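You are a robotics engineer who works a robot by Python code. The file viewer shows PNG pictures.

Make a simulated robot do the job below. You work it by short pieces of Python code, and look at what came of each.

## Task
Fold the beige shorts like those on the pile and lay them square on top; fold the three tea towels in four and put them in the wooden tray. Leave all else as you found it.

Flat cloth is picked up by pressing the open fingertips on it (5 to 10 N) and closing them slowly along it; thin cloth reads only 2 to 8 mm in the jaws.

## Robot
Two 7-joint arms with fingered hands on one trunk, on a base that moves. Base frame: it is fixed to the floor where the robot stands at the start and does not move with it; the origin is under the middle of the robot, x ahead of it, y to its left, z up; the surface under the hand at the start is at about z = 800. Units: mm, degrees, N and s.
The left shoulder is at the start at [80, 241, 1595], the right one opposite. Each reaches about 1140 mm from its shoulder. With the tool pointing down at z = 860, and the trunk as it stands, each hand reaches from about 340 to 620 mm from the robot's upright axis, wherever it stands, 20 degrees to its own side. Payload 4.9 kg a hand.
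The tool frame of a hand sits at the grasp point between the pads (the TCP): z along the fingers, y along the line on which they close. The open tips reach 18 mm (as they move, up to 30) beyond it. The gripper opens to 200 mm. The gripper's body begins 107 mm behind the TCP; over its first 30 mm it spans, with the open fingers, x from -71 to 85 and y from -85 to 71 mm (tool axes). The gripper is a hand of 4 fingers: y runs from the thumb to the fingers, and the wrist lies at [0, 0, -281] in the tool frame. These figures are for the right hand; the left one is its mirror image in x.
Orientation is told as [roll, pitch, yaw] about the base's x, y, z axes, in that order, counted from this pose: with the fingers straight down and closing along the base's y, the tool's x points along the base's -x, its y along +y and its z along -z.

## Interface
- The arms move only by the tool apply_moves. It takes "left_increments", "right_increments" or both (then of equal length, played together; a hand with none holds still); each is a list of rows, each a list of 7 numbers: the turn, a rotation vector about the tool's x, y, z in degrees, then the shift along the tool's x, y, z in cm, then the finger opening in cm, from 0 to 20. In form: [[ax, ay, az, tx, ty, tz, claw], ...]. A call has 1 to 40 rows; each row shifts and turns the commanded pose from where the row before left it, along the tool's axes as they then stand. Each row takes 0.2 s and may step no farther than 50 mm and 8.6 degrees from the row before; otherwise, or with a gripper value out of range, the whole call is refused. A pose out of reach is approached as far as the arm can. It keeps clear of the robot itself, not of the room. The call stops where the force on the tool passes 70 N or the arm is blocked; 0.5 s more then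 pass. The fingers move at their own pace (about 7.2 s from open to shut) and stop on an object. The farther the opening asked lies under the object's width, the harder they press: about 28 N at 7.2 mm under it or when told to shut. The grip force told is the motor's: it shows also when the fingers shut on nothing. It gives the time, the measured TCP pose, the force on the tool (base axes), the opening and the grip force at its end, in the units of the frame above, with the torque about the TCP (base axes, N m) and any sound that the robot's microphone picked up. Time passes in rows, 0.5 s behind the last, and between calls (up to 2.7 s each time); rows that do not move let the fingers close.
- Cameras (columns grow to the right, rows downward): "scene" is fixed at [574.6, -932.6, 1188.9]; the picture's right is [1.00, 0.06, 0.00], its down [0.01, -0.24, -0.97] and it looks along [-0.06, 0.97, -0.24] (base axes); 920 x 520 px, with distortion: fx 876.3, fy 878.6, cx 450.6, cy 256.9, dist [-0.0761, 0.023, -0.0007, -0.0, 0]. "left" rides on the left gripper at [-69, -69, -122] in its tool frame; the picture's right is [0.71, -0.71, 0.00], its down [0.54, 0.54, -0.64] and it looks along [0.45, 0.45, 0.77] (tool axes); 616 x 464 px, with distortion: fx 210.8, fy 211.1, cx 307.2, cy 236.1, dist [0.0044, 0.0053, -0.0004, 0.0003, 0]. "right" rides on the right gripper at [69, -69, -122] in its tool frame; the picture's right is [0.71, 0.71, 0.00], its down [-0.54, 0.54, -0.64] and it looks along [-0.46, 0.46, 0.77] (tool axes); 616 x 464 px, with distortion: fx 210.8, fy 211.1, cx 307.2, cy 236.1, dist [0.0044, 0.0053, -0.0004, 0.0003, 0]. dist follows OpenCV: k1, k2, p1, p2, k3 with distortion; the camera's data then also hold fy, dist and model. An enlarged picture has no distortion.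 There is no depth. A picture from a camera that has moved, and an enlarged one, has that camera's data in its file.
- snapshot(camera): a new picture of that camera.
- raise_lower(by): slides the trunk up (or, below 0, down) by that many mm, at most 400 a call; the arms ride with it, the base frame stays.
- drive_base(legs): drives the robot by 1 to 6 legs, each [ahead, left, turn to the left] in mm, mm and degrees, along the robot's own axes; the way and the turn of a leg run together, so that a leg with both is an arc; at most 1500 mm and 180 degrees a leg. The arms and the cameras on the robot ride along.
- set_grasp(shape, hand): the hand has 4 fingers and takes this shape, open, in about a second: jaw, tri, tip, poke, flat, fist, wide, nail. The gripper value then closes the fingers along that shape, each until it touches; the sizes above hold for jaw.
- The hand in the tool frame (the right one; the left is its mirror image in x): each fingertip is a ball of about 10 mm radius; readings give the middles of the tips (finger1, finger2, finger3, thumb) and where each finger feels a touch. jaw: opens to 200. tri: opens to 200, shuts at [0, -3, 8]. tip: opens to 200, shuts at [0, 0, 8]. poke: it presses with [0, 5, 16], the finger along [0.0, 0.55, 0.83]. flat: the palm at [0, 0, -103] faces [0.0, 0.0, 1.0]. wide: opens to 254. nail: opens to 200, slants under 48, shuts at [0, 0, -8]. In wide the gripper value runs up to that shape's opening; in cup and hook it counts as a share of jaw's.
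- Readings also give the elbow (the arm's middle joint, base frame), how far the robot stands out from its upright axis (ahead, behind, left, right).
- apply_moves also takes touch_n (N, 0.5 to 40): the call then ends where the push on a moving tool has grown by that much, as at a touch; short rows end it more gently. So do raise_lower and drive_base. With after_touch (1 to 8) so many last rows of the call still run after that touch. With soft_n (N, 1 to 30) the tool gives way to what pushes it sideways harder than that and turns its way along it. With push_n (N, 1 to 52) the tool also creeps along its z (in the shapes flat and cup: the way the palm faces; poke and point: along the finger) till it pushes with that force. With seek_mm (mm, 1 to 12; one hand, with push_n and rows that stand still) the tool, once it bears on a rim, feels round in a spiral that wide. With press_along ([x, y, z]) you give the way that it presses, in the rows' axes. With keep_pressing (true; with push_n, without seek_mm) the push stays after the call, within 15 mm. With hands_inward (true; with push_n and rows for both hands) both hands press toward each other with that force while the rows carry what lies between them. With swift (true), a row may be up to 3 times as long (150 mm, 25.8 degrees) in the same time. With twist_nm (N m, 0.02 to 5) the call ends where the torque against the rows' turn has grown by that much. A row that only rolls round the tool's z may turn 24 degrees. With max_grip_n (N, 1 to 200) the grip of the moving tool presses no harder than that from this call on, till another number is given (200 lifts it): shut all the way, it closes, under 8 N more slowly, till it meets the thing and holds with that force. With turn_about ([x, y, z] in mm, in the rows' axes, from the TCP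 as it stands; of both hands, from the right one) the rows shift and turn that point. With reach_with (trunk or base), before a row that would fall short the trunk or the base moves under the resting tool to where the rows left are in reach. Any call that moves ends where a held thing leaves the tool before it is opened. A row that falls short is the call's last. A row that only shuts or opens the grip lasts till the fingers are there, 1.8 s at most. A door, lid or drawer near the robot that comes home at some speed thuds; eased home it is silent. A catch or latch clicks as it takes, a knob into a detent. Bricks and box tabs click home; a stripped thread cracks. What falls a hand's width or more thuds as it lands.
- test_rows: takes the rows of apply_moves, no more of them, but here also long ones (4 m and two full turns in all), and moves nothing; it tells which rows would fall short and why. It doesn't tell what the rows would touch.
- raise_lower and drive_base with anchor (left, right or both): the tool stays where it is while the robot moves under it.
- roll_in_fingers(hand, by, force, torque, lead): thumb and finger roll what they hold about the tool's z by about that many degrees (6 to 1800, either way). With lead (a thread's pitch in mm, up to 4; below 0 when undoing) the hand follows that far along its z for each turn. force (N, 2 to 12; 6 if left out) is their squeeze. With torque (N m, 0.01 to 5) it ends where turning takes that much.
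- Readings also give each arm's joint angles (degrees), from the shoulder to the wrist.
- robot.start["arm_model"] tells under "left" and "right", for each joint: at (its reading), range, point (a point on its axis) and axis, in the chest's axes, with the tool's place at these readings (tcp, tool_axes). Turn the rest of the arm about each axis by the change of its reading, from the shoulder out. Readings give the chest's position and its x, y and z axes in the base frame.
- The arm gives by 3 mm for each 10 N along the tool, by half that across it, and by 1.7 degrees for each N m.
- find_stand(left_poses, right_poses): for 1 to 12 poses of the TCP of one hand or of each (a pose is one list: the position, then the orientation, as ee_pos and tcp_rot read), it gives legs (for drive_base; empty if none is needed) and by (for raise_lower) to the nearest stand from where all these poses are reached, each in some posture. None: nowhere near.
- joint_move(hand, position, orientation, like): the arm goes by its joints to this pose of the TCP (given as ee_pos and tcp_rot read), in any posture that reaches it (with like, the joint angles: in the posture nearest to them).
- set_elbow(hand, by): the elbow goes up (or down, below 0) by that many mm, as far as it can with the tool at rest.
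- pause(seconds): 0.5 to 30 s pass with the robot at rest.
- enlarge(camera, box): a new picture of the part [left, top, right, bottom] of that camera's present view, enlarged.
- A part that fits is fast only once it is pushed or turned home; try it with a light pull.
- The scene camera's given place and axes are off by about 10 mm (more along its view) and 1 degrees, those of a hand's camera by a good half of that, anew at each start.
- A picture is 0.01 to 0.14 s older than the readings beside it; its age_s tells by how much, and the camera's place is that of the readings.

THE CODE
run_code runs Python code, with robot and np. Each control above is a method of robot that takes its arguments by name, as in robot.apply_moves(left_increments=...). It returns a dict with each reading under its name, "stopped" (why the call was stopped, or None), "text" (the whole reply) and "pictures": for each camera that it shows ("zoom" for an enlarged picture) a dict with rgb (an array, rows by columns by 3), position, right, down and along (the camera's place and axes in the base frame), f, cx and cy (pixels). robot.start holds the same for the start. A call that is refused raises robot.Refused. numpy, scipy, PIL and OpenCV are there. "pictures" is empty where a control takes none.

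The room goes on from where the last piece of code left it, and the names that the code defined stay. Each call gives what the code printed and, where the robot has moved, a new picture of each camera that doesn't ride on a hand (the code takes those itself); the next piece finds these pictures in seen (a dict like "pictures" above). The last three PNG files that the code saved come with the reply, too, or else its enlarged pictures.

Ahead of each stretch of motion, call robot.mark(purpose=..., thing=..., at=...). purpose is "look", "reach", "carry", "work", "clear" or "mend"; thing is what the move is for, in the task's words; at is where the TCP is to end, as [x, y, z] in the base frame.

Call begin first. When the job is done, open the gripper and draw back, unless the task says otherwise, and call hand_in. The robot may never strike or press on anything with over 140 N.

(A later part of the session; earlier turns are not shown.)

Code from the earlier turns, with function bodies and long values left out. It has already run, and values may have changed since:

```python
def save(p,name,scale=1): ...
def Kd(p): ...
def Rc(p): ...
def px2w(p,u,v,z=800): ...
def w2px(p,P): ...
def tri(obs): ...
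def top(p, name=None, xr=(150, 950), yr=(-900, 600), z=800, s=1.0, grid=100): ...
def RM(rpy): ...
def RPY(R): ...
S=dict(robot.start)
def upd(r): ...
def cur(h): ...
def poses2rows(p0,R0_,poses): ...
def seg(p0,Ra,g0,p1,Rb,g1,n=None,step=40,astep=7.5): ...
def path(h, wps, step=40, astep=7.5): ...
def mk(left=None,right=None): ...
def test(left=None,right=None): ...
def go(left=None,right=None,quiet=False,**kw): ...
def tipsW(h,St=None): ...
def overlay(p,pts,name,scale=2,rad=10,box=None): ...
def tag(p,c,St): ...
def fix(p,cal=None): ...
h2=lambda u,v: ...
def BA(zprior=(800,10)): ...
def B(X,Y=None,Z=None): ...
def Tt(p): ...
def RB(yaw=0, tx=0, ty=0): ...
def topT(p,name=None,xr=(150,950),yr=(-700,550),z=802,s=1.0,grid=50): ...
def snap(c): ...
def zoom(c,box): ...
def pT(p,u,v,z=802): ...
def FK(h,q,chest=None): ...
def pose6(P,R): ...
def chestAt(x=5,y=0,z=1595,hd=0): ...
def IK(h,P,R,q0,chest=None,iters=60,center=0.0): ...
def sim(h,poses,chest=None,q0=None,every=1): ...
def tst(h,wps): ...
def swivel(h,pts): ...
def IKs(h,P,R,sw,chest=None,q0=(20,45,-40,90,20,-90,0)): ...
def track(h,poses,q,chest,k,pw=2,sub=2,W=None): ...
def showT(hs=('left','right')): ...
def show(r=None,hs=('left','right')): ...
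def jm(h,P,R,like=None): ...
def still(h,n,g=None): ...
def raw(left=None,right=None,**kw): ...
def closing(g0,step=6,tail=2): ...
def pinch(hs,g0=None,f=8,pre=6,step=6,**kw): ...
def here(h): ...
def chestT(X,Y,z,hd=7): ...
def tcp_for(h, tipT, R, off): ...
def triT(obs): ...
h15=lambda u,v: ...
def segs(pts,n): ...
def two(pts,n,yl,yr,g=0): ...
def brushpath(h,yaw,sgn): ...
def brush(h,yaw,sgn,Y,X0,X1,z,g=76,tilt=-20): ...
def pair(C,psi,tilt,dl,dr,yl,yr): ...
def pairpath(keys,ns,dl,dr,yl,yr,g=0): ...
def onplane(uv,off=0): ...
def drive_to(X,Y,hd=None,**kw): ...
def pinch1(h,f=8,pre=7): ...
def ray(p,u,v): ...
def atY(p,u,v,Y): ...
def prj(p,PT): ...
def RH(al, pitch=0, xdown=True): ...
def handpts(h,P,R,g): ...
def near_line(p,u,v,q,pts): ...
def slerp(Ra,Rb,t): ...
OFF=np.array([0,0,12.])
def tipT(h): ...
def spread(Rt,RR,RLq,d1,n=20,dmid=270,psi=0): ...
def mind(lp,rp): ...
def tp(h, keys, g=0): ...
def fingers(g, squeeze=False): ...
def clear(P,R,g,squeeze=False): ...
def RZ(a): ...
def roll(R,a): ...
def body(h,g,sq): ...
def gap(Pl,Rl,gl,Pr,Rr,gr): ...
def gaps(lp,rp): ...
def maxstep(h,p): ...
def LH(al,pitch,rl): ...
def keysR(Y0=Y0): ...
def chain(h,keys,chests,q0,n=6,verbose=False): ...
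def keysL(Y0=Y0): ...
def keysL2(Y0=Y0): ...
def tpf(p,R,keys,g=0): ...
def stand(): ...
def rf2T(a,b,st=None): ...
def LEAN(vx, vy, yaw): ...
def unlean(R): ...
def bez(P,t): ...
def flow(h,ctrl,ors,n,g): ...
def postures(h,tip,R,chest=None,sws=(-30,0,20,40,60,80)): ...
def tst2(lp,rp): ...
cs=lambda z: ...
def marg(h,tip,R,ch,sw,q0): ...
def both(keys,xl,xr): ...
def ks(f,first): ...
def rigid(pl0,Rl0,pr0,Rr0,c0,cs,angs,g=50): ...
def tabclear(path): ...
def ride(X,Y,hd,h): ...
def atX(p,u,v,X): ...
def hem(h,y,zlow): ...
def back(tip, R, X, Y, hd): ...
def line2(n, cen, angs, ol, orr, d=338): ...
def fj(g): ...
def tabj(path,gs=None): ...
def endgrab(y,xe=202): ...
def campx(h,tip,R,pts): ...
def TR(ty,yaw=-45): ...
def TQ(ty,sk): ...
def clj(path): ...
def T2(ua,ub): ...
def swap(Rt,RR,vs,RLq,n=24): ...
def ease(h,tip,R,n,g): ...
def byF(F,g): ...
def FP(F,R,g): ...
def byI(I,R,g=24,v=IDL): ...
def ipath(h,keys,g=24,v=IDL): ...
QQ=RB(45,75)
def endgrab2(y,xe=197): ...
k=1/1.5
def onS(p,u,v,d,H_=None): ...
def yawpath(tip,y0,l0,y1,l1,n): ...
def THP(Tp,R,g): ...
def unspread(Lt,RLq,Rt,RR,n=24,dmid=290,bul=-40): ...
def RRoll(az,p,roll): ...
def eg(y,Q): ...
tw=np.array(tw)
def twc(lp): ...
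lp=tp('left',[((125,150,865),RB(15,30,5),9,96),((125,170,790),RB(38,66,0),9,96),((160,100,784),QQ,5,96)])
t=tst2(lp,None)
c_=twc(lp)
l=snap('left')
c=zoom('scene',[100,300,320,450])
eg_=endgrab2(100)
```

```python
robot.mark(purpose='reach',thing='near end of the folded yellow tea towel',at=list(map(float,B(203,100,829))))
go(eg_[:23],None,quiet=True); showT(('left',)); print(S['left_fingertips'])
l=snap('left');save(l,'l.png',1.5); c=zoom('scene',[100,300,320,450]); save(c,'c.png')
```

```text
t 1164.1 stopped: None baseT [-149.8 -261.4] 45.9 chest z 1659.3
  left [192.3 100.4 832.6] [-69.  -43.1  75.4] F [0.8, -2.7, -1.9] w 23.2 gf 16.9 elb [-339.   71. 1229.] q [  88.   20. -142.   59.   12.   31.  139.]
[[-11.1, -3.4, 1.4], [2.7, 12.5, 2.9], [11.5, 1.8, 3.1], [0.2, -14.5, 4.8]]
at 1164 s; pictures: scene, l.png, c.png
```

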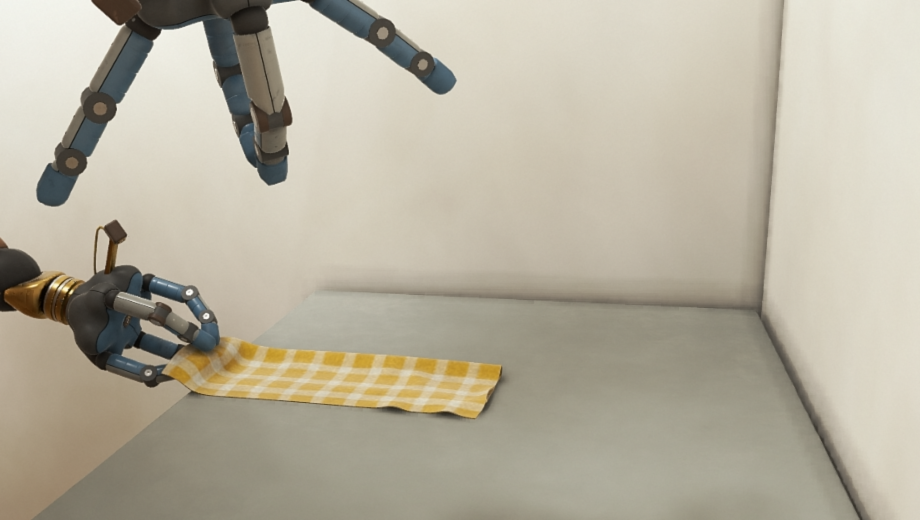

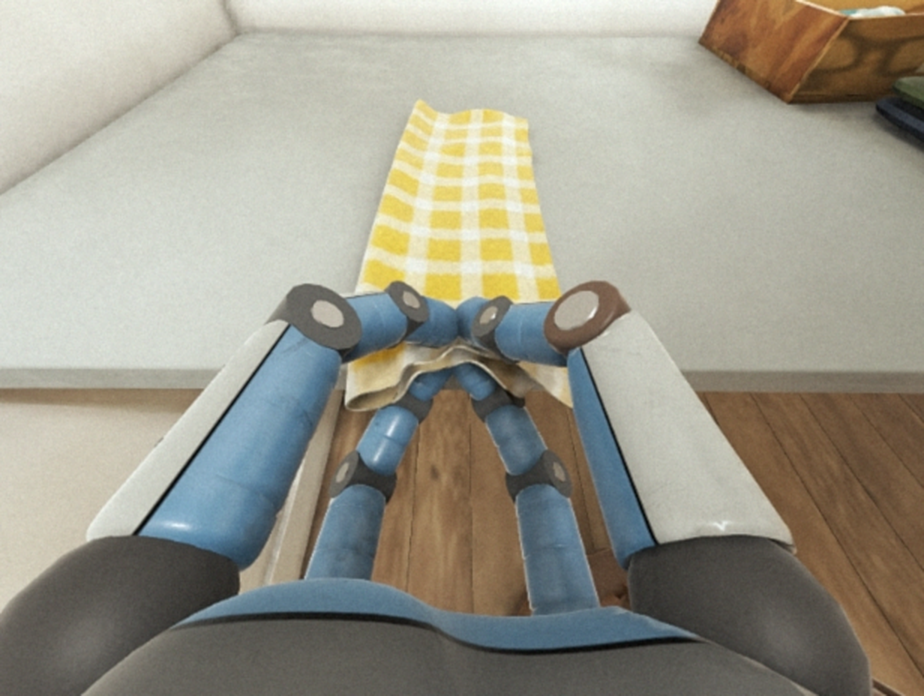

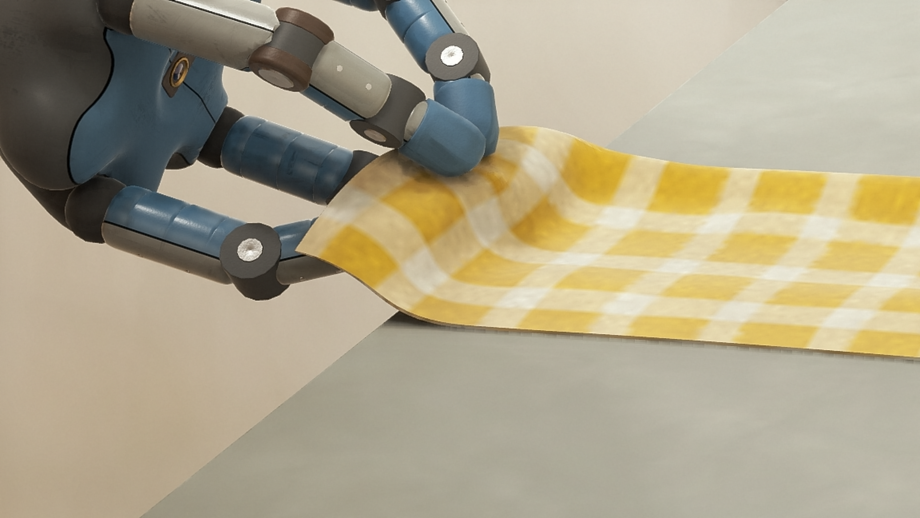

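```python
p0=tipT('left');Q0=cur('left')[1];Q1=RB(45,45)
lp=[(cur('left')[0],Q0,0)]*4
n=24
for i in range(1,n+1):
    t=i/n;t=0.5*t+0.5*(1-np.cos(np.pi*t))/2
    p=bez([p0,np.array((215,100,950.)),np.array((330,100,1100.)),np.array((345,100,1275.))],t);Q=slerp(Q0,Q1,t);lp.append((B(p)-Q@OFF,Q,0))
t=tst2(lp,None);print(t,maxstep('left',lp)); sim('left',lp,every=6)
if t==['every row is in reach']:
    robot.mark(purpose='carry',thing='folded yellow tea towel',at=list(map(float,B(345,100,1275))))
    go(lp,None,quiet=True); showT()
    save(snap('left'),'l.png',1.5); save(snap('right'),'r.png',1.5)
```

```text
['every row is in reach'] (27, np.float64(1.6))
left [192. 100. 833.] err 0 0 q [  87.   20. -141.   59.   12.   31.  140.] elbT [-338.   71. 1229.]
left [197. 100. 863.] err 0 0 q [  88.   25. -145.   70.   21.   22.  133.] elbT [-365.   92. 1240.]
left [233. 100. 968.] err 0 0 q [  90.   31. -143.   96.  -14.   -8.  170.] elbT [-399.  118. 1258.]
left [ 293.  100. 1111.] err 0 0 q [  64.   40. -123.  115.    6.  -41.  168.] elbT [-332.  225. 1300.]
left [ 331.  100. 1241.] err 0 0 q [  45.   46. -101.  124.   23.  -65.  167.] elbT [-240.  278. 1342.]
left [ 337.  100. 1283.] err 0 0 q [ 40.  49. -94. 125.  29. -72. 169.] elbT [-209.  295. 1365.]
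t 1170.3 stopped: None baseT [-149.7 -261.5] 45.9 chest z 1658.4
  left [ 336.3  100.1 1283.5] [-35.8 -30.1  54.9] F [-1.1, -2.3, -0.7] w 22.5 gf 28.4 elb [-208.  137. 1249.] q [ 37.  22. -75. 127.  22. -84. 142.]
  right [ 427.6 -240.8 1115.7] [ 12.7 -12.8  34.1] F [-1.0, -1.7, 1.3] w 16.1 gf 0.0 elb [  32. -348. 1212.] q [  60.  -11.  -19.  131.   15. -115. -114.]
at 1171 s; pictures: scene, l.png, r.png
```

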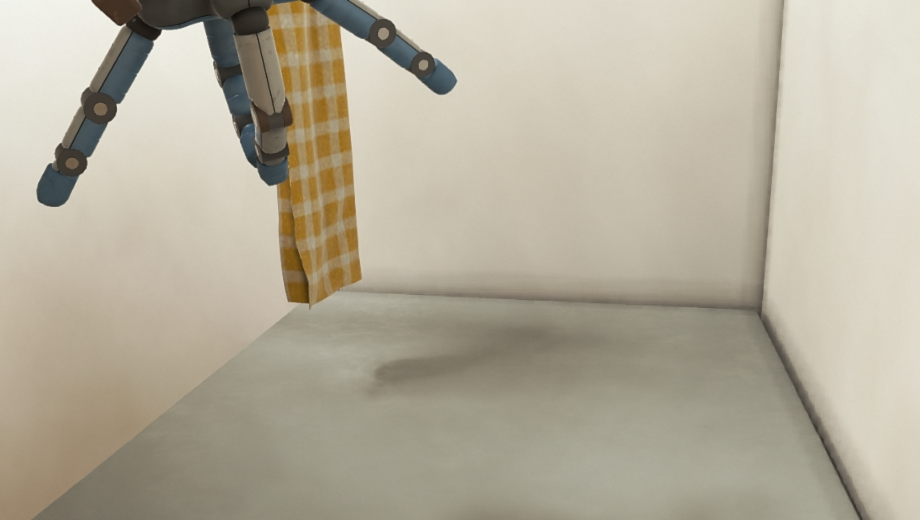

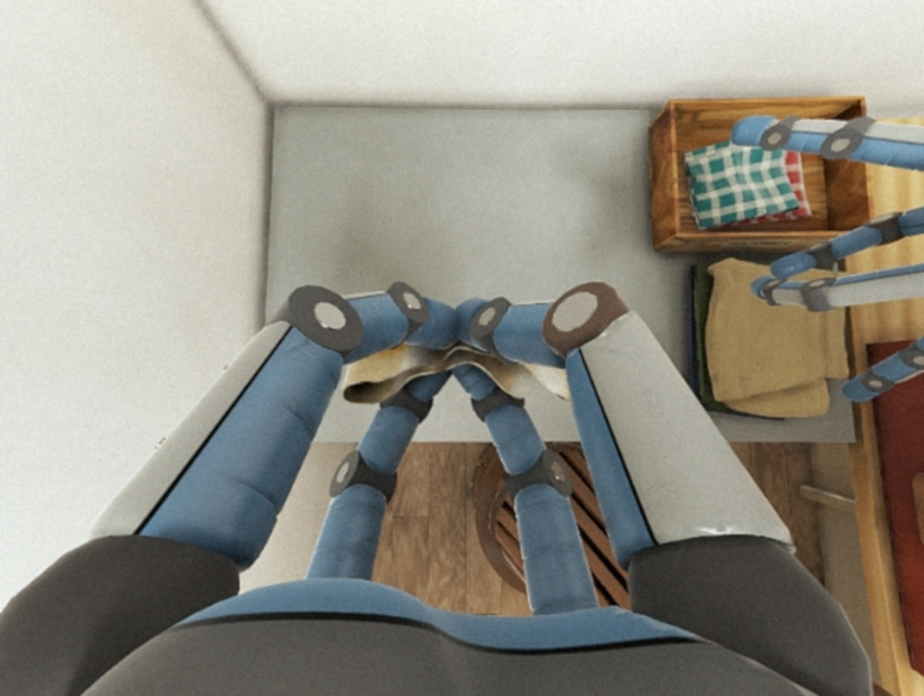

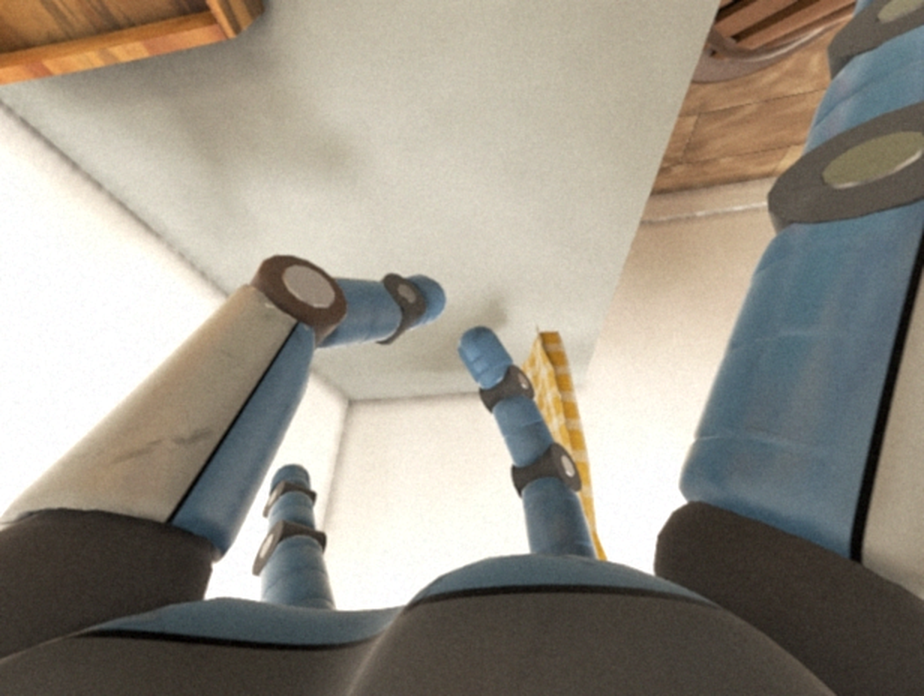

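```python
robot.mark(purpose='carry',thing='folded yellow tea towel',at=list(map(float,B(684,-425,1275))))
drive_to(80,-320,0)
print(tipT('left'),np.round(unlean(cur('left')[1])),tipT('right'),np.round(unlean(cur('right')[1])))
save(snap('left'),'l.png',1.5); save(snap('right'),'r.png',1.5)
```

```text
t 1173.5 stopped: None baseT [  78.2 -322. ] 0.1 chest z 1658.6
  left [ 676.  -418.2 1284.7] [-35.6 -29.9   9. ] F [-0.3, 0.2, -0.5] w 22.5 gf 28.0 elb [ 326.   -3. 1250.] q [ 36.  23. -74. 127.  22. -84. 143.]
  right [ 495.2 -721.2 1116.8] [ 12.7 -12.9 -11.8] F [-1.3, -0.2, 1.5] w 16.1 gf 0.1 elb [ 144. -512. 1213.] q [  60.  -11.  -19.  131.   15. -115. -114.]
[ 681.9 -424.4 1276.2] [ 31. -33.  -1.] [ 498.3 -719.2 1105.4] [ 15.  10. -10.]
at 1174 s; pictures: scene, l.png, r.png
```

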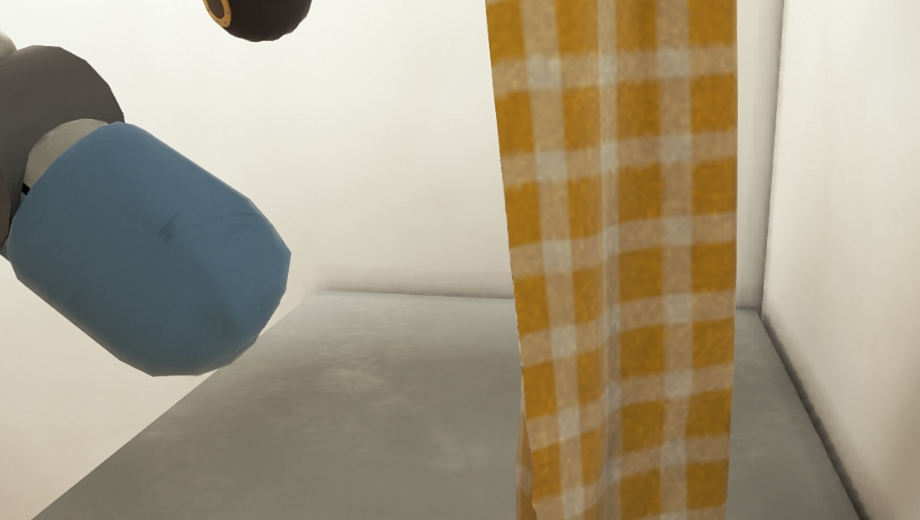

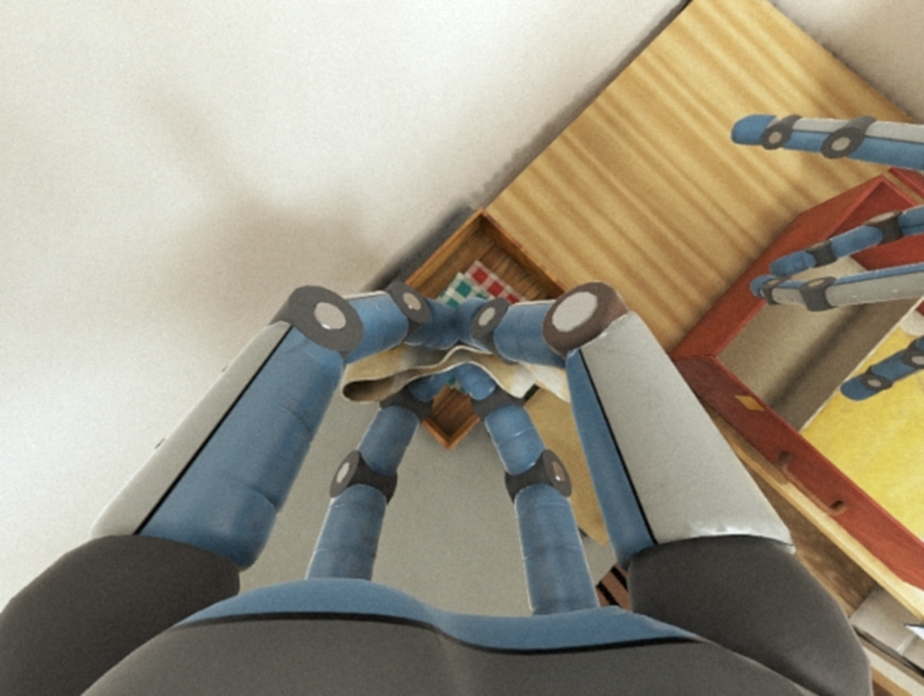

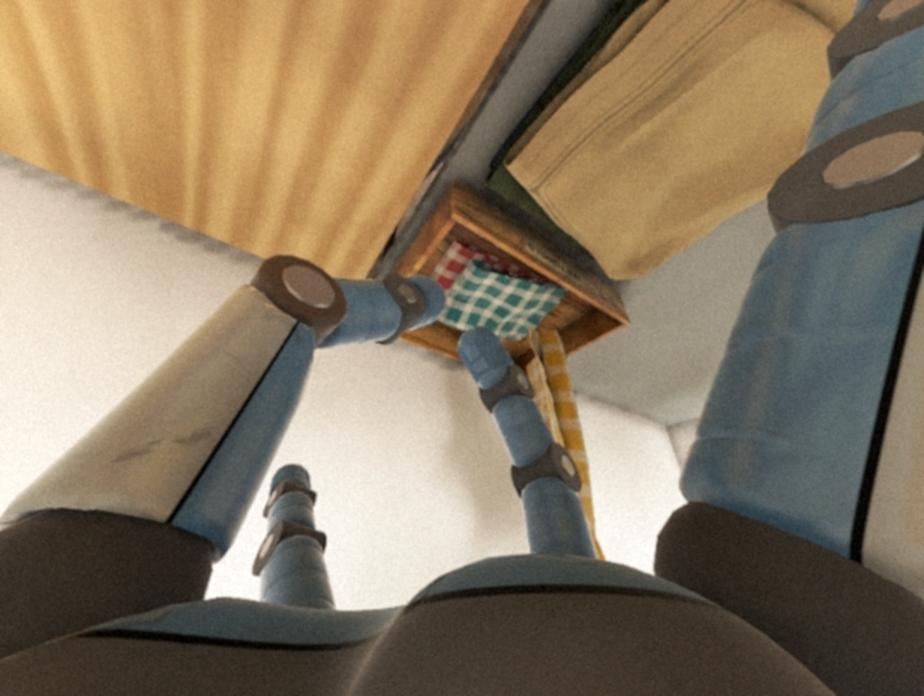

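```python
lp=ease('left',(716,-388,1250),TR(40,-48),14,0); rp=ease('right',(548,-650,1100),RB(-25,36,17),14,16)
t=tst2(lp,rp);print(t,min(gaps(lp,rp)))
if t==['every row is in reach']:
    robot.mark(purpose='carry',thing='folded yellow tea towel',at=list(map(float,B(716,-388,1250))))
    go(lp,rp,quiet=True); upd(robot.pause(seconds=2)); showT()
    r=snap('right'); save(r,'r.png',1.5); print(prj(r,(716,-388,880)),prj(r,(716,-480,830)))
```

```text
['every row is in reach'] 223
t 1182.6 stopped: None baseT [  78.4 -322.1] 0.1 chest z 1658.2
  left [ 717.7 -380.9 1258.7] [-29.7 -28.6 -40.1] F [-1.5, 0.8, -0.4] w 22.3 gf 27.9 elb [ 430.   70. 1335.] q [ 36.  42. -69. 104.  69. -83.  94.]
  right [ 542.  -655.3 1108.2] [ 32.7 -24.2 -32.2] F [-2.5, 1.1, 0.3] w 16.1 gf 0.0 elb [ 109. -428. 1233.] q [  65.  -24.  -19.  131.   31.  -95. -107.]
[387.  141.8] [347.3 110.7]
at 1183 s; pictures: scene, r.png
```

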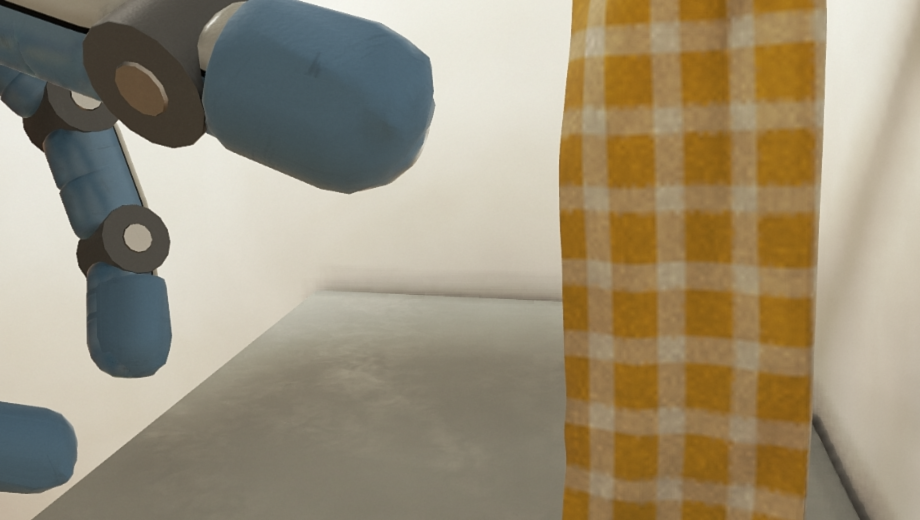

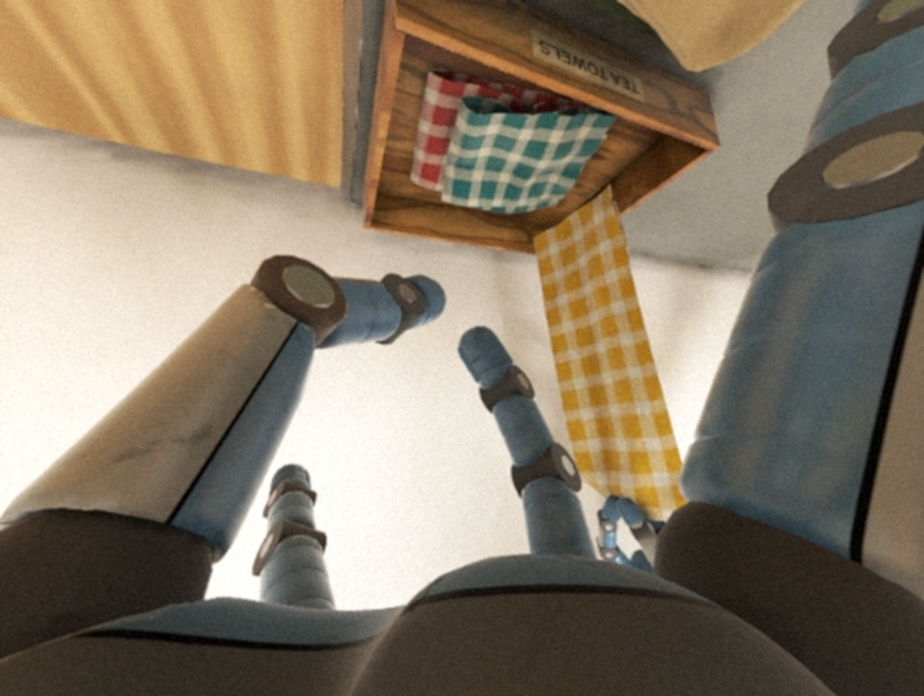

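```python
a=zoom('right',[260,30,440,190]); save(a,'a.png',1.5); l=snap('left'); save(l,'l.png',1.5); s=snap('scene')
for (u,v) in[(534,238),(611,186)]:
    print([pT(r,u*k,v*k,z).round() for z in(870,880,890)])
print([atY(s,u,v,-390) for u,v in[(565,515),(806,515),(560,200),(816,200)]])
print('green',[pT(r,u*k,v*k,z).round() for u,v,z in[(613,118,818),(557,203,820),(443,200,835),(463,98,840)]])
```

```text
[array([ 806., -403.,  870.]), array([ 791., -414.,  880.]), array([ 777., -425.,  890.])]
[array([ 671., -378.,  870.]), array([ 661., -390.,  880.]), array([ 651., -402.,  890.])]
[array([ 660., -390.,  930.]), array([ 790., -390.,  942.]), array([ 653., -390., 1110.]), array([ 779., -390., 1114.])]
green [array([ 632., -407.,  818.]), array([ 777., -373.,  820.]), array([ 804., -559.,  835.]), array([ 647., -591.,  840.])]
at 1183 s; pictures: a.png, l.png
```

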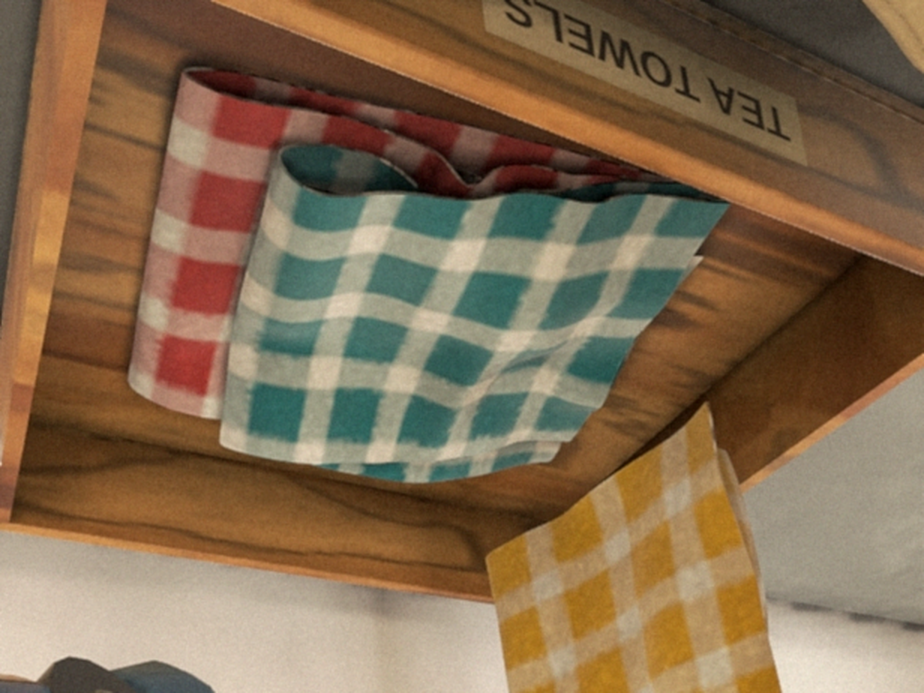

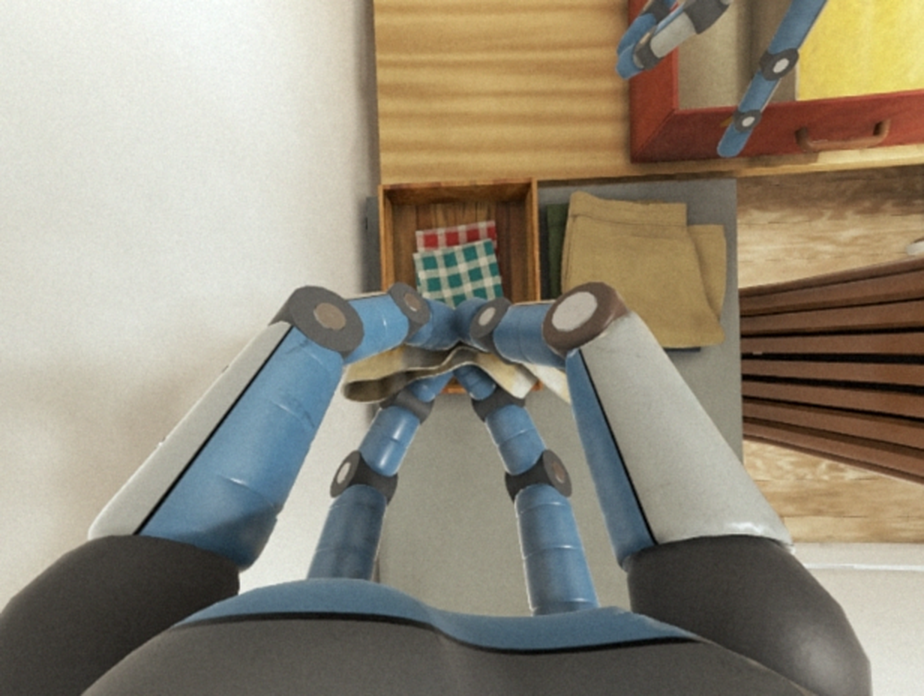

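```python
robot.mark(purpose='carry',thing='folded yellow tea towel',at=list(map(float,B(708,-390,1215))))
upd(robot.raise_lower(by=-98,anchor='both')); showT()
lp=ease('left',(708,-390,1215),TR(36,-35),10,0)
t=tst2(lp,None);print(t)
if t==['every row is in reach']:
    go(lp,None,quiet=True); upd(robot.pause(seconds=1.5)); showT()
    a=zoom('right',[260,30,440,190]); save(a,'a.png',1.5)
```

```text
t 1184.7 stopped: None baseT [  78.4 -322.1] 0.1 chest z 1561.6
  left [ 717.2 -381.9 1258.5] [-29.6 -28.5 -40.5] F [-0.5, -0.3, 0.5] w 22.3 gf 28.1 elb [ 473.   78. 1285.] q [ 32.  50. -64. 107.  75. -87. 102.]
  right [ 542.6 -655.6 1109.4] [ 32.7 -24.2 -32.2] F [-1.7, 1.0, 0.9] w 16.1 gf 0.1 elb [ 131. -465. 1124.] q [  66.  -18.  -22.  142.   32. -107.  -95.]
['every row is in reach']
t 1188.5 stopped: None baseT [  78.4 -322.1] 0.1 chest z 1561.6
  left [ 708.5 -382.5 1225. ] [-30.5 -20.1 -29.6] F [-0.1, -1.7, -0.2] w 22.3 gf 28.3 elb [ 465.   69. 1271.] q [ 32.  47. -66. 108.  70. -89. 115.]
  right [ 542.6 -655.5 1108.8] [ 32.7 -24.2 -32.2] F [-1.7, 1.0, 1.1] w 16.1 gf 0.0 elb [ 131. -465. 1124.] q [  66.  -18.  -22.  141.   32. -107.  -95.]
at 1188 s; pictures: scene, a.png
```

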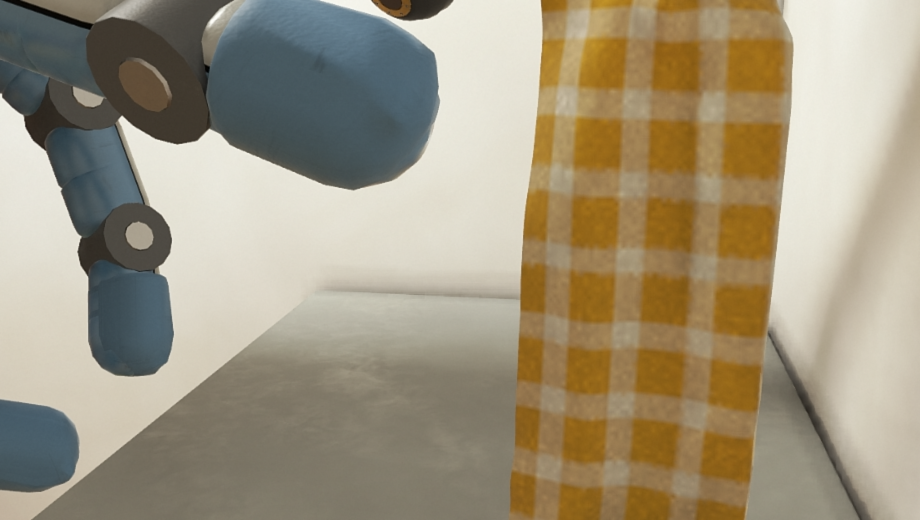

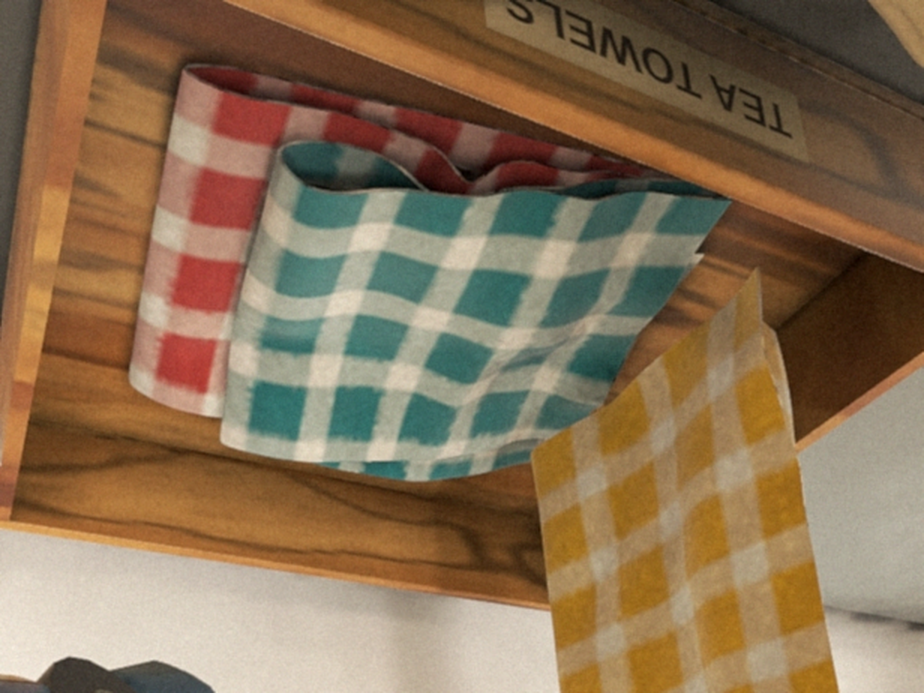

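```python
for (u,v) in[(532,450),(660,362),(757,268),(763,322),(776,333)]:
    print((u,v),[pT(a,u*k,v*k,z).round() for z in(840,846,852)])
print('green',[pT(a,u*k,v*k,820).round() for u,v in[(730,202),(700,255),(640,335),(605,405)]])
s=snap('scene');print([atY(s,u,v,-395) for u,v in[(511,515),(748,515)]])
```

```text
(532, 450) [array([ 756., -407.,  840.]), array([ 750., -413.,  846.]), array([ 743., -419.,  852.])]
(660, 362) [array([ 686., -389.,  840.]), array([ 681., -395.,  846.]), array([ 675., -401.,  852.])]
(757, 268) [array([ 633., -389.,  840.]), array([ 628., -396.,  846.]), array([ 624., -402.,  852.])]
(763, 322) [array([ 653., -362.,  840.]), array([ 648., -369.,  846.]), array([ 644., -376.,  852.])]
(776, 333) [array([ 656., -351.,  840.]), array([ 651., -358.,  846.]), array([ 646., -365.,  852.])]
green [array([ 627., -406.,  820.]), array([ 650., -398.,  820.]), array([ 694., -390.,  820.]), array([ 737., -373.,  820.])]
[array([ 630., -395.,  930.]), array([ 759., -395.,  942.])]
at 1188 s; pictures: none, as the robot has not moved
```

```python
def RY(l,yaw): return RZ(yaw)@TR(l,-43)
lp=ease('left',(720,-410,1212),RY(34,12),9,0)
t=tst2(lp,None);print(t)
if t==['every row is in reach']:
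    robot.mark(purpose='work',thing='yellow tea towel, second fold in the tray',at=list(map(float,B(722,-525,1118))))
    go(lp,None,quiet=True)
    a0=zoom('right',[260,30,440,190]); save(a0,'a0.png',1.5)
    lp=tp('left',[((720,-419,1194),RY(32,12),2,0),((720,-458,1168),RY(28,11),4,0),((722,-525,1118),RY(20,9),6,0)])
    t=tst2(lp,None);print(t)
    if t==['every row is in reach']:
        go(lp,None,quiet=True); showT(('left',))
        a=zoom('right',[260,30,440,190]); save(a,'a.png',1.5); save(snap('left'),'l.png',1.5)
```

```text
['every row is in reach']
['every row is in reach']
t 1194.3 stopped: None baseT [  78.4 -322.1] 0.1 chest z 1560.2
  left [ 722.1 -520.5 1128.8] [-14.7 -13.5 -31.8] F [-0.5, -1.3, -1.1] w 22.3 gf 27.8 elb [ 528.  -58. 1309.] q [  9.  54. -71.  90.  56. -86. 126.]
at 1195 s; pictures: scene, a0.png, a.png, l.png
```

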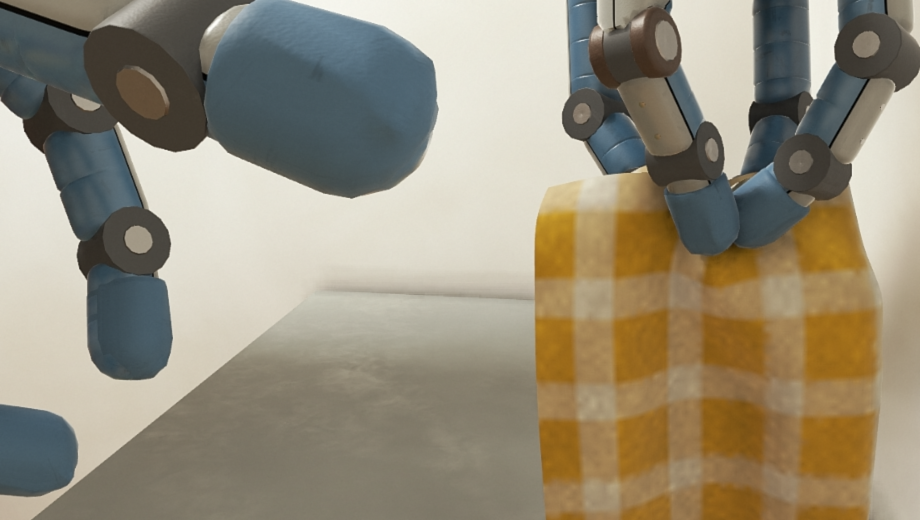

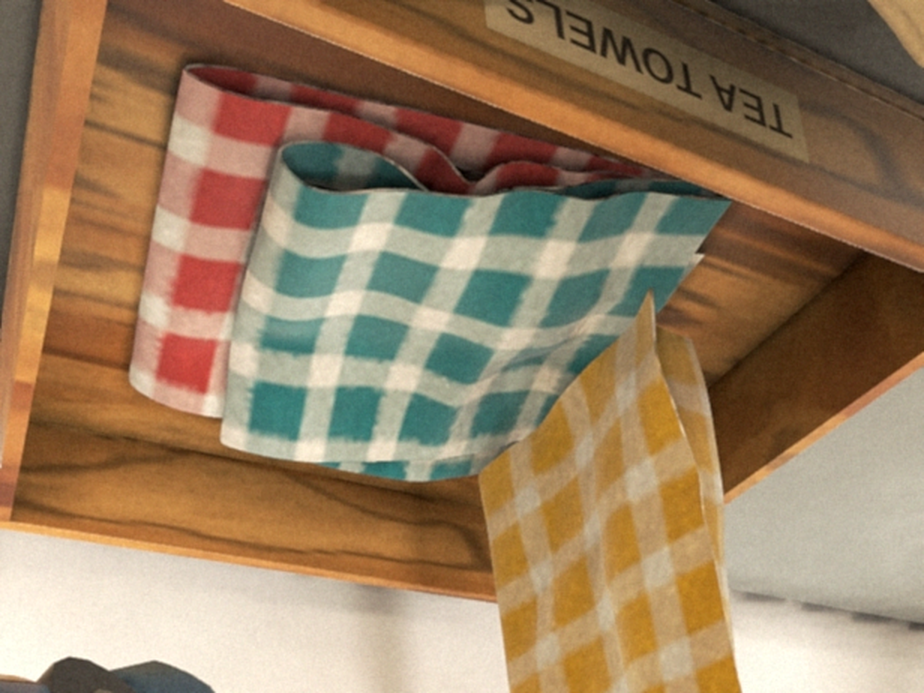

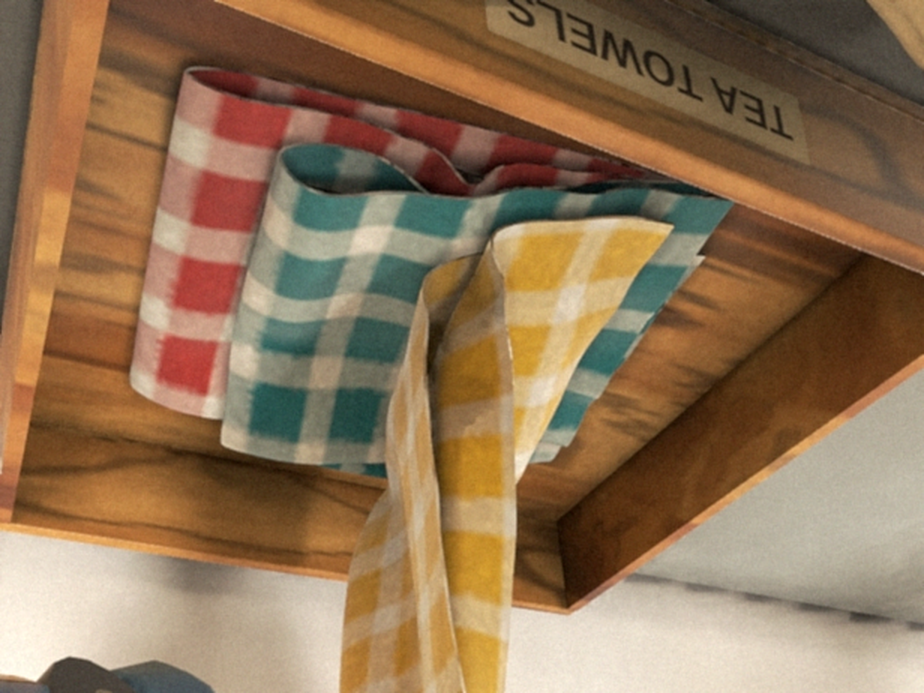

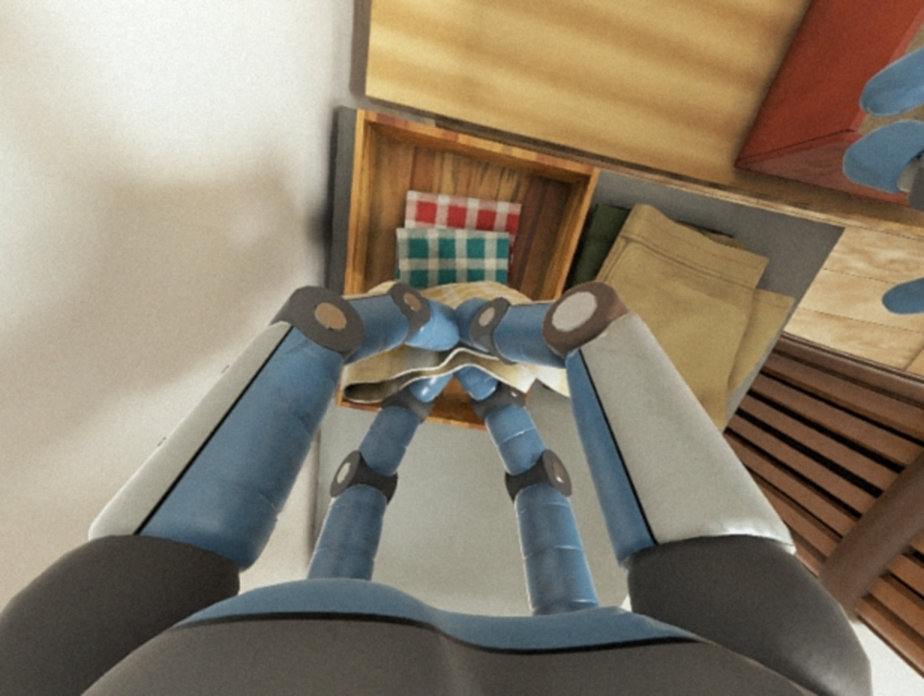

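```python
c=zoom('right',[335,65,415,135]); save(c,'c.png',1.5)
print([pT(a,u*k,v*k,z).round() for u,v,z in[(672,224,828),(500,232,838),(428,275,842),(480,255,836),(575,365,835),(518,480,845)]])
```

```text
[array([ 636., -429.,  828.]), array([ 653., -499.,  838.]), array([ 675., -518.,  842.]), array([ 666., -499.,  836.]), array([ 704., -422.,  835.]), array([ 773., -404.,  845.])]
at 1195 s; pictures: c.png
```

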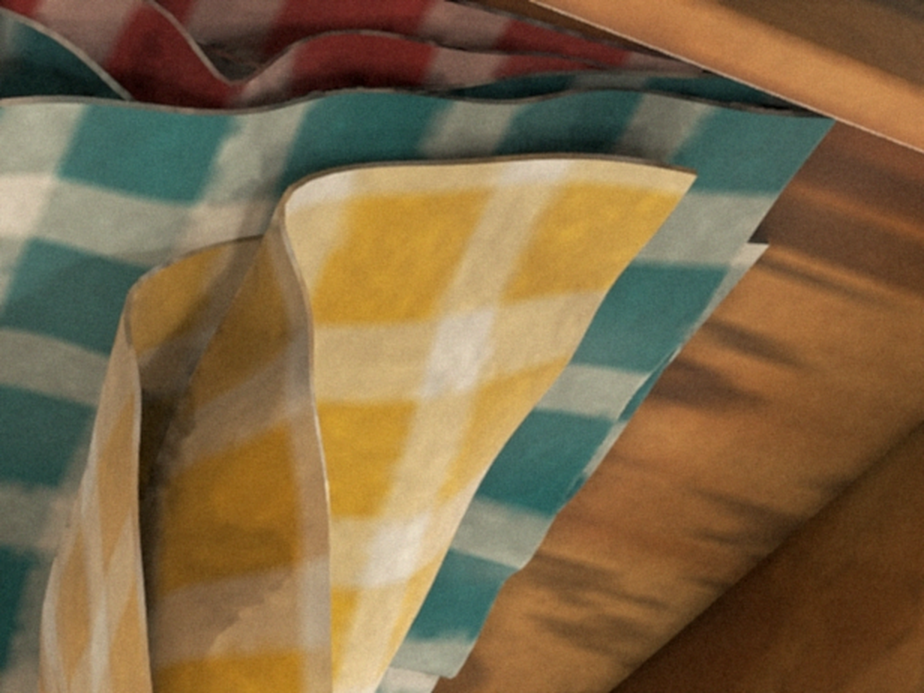

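```python
l=snap('left'); r=snap('right')
print('desk corner',triT([(l,366*k,95*k),(r,340*k,186*k)]))
KO=[(725,-592,1066,5,14,8),(728,-662,1004,5,10,7),(730,-712,950,5,30,6),(730,-733,906,4,44,6)]
lp=tp('left',[((x,y,z),RY(l_,w),n_,0) for x,y,z,n_,l_,w in KO])
Pr,Rr=cur('right')
print(tst2(lp,None),maxstep('left',lp),clj(lp),min(gap(P,R,0,Pr,Rr,16) for P,R,g in lp))
P,R,_=lp[-1];W=Tt(P+fj(0)@R.T);print(W[W[:,2].argmin()].round())
```

```text
desk corner (array([ 870., -704.,  797.]), array([2.6, 2.6]))
['every row is in reach'] (19, np.float64(4.0)) {'near': 89, 'far': 81, 'right': 32, 'left': 270, 'pile': 128, 'back': 81, 'lwall': 899} 47
[ 736. -724.  904.]
at 1195 s; pictures: scene
```

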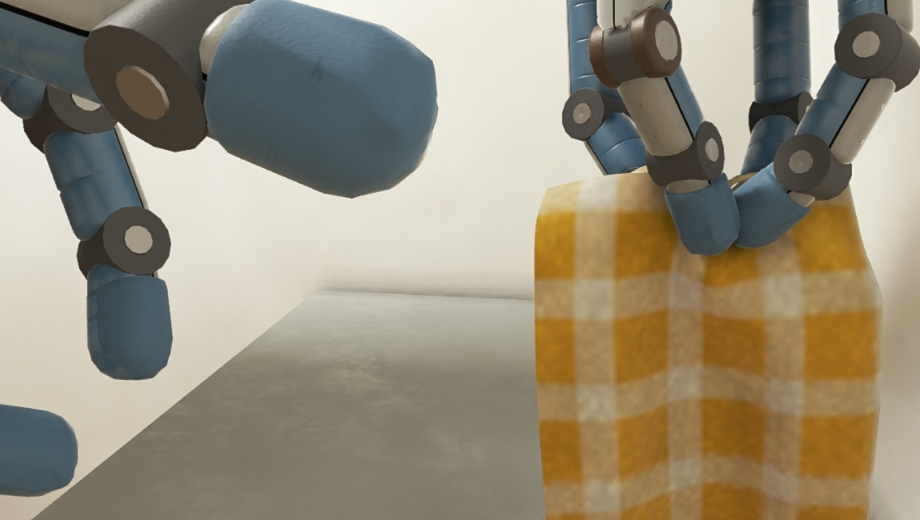

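```python
robot.mark(purpose='work',thing='yellow tea towel, second fold in the tray',at=list(map(float,B(730,-733,906))))
go(lp,None,quiet=True); showT(('left',))
a=zoom('right',[220,20,440,190]); save(a,'a.png',1.5); l=snap('left'); save(l,'l.png',1.5)
```

```text
t 1199.7 stopped: None baseT [  78.4 -322.1] 0.1 chest z 1561.0
  left [ 728.5 -724.2  913.6] [-35.1 -28.2 -28. ] F [0.1, -2.8, -0.1] w 22.3 gf 27.9 elb [ 461. -227. 1266.] q [-20.  46. -58.  40.  73. -38.  88.]
at 1200 s; pictures: scene, a.png, l.png
```

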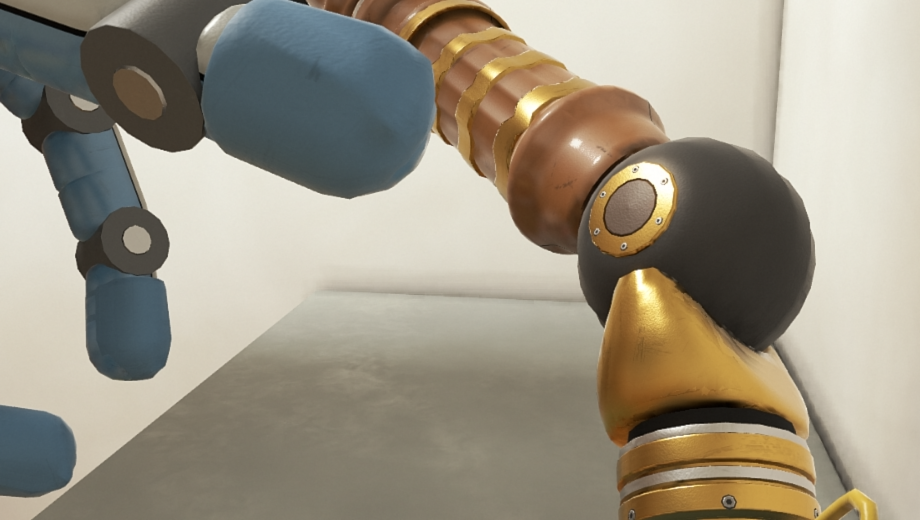

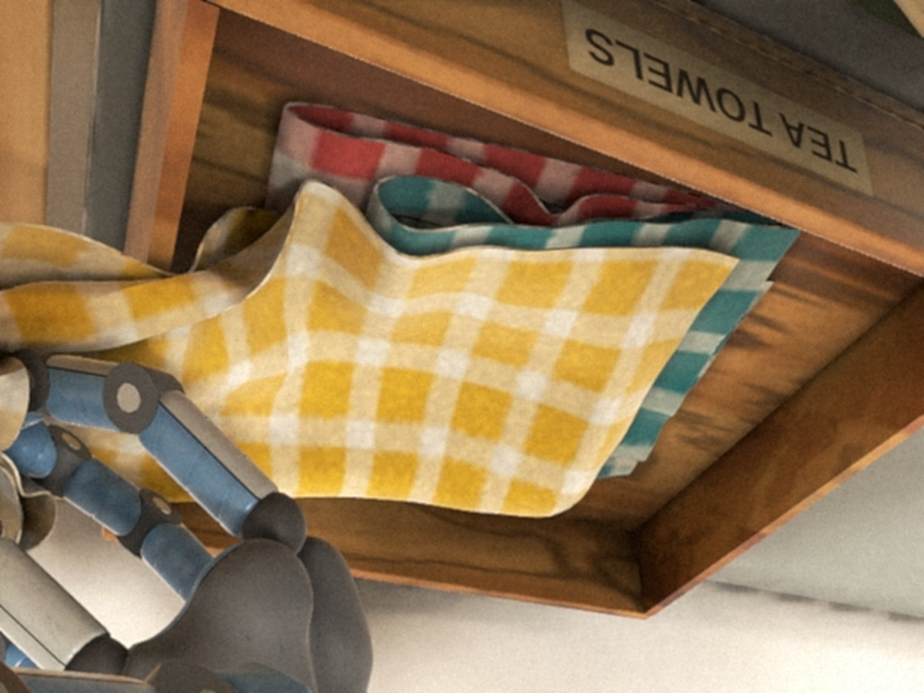

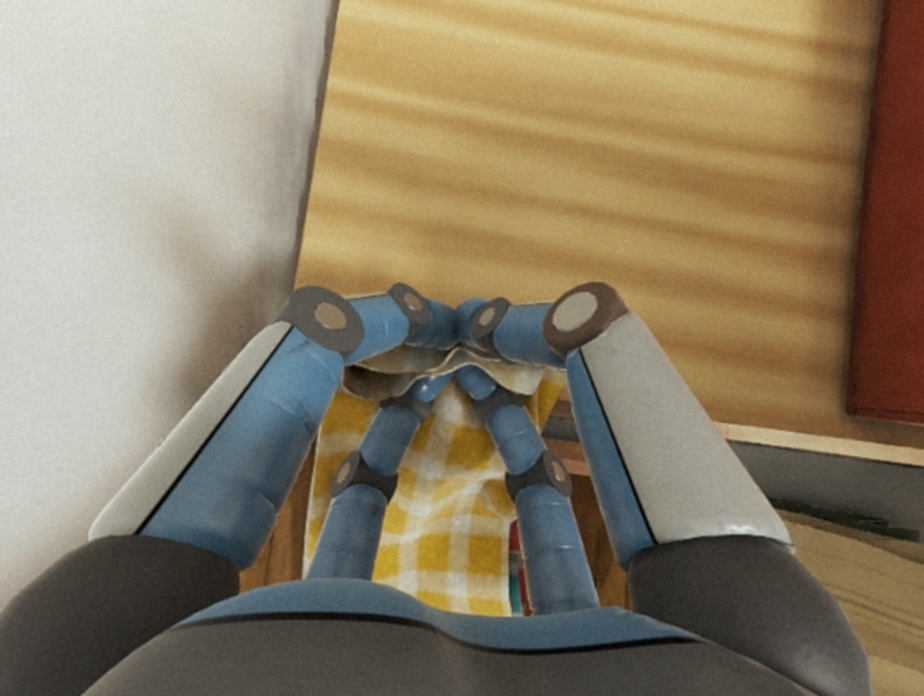

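```python
KB=[(730,-680,916,4,48,6),(729,-620,914,4,48,6),(726,-565,905,4,46,7),(720,-512,904,4,42,8),(714,-470,896,4,36,8)]
lp=tp('left',[((x,y,z),RY(l_,w),n_,0) for x,y,z,n_,l_,w in KB])
t=tst2(lp,None);print(t,maxstep('left',lp),clj(lp),min(gap(P,R,0,Pr,Rr,16) for P,R,g in lp))
if t==['every row is in reach']:
    robot.mark(purpose='work',thing='yellow tea towel, second fold in the tray',at=list(map(float,B(714,-470,896))))
    go(lp,None,quiet=True); showT(('left',))
    a=zoom('right',[240,20,440,190]); save(a,'a.png',1.5); l=snap('left'); save(l,'l.png',1.5)
```

```text
['every row is in reach'] (15, np.float64(1.5)) {'near': 73, 'far': 82, 'right': 30, 'left': 67, 'pile': 109, 'back': 86, 'lwall': 810} 99
t 1204.2 stopped: None baseT [  78.4 -322.1] 0.1 chest z 1560.6
  left [ 713.6 -462.   906.2] [-28.1 -23.7 -29. ] F [0.0, -1.2, -1.1] w 22.3 gf 28.1 elb [ 375.  -27. 1172.] q [ 23.  28. -69.  80.  50. -62.  92.]
at 1204 s; pictures: scene, a.png, l.png
```

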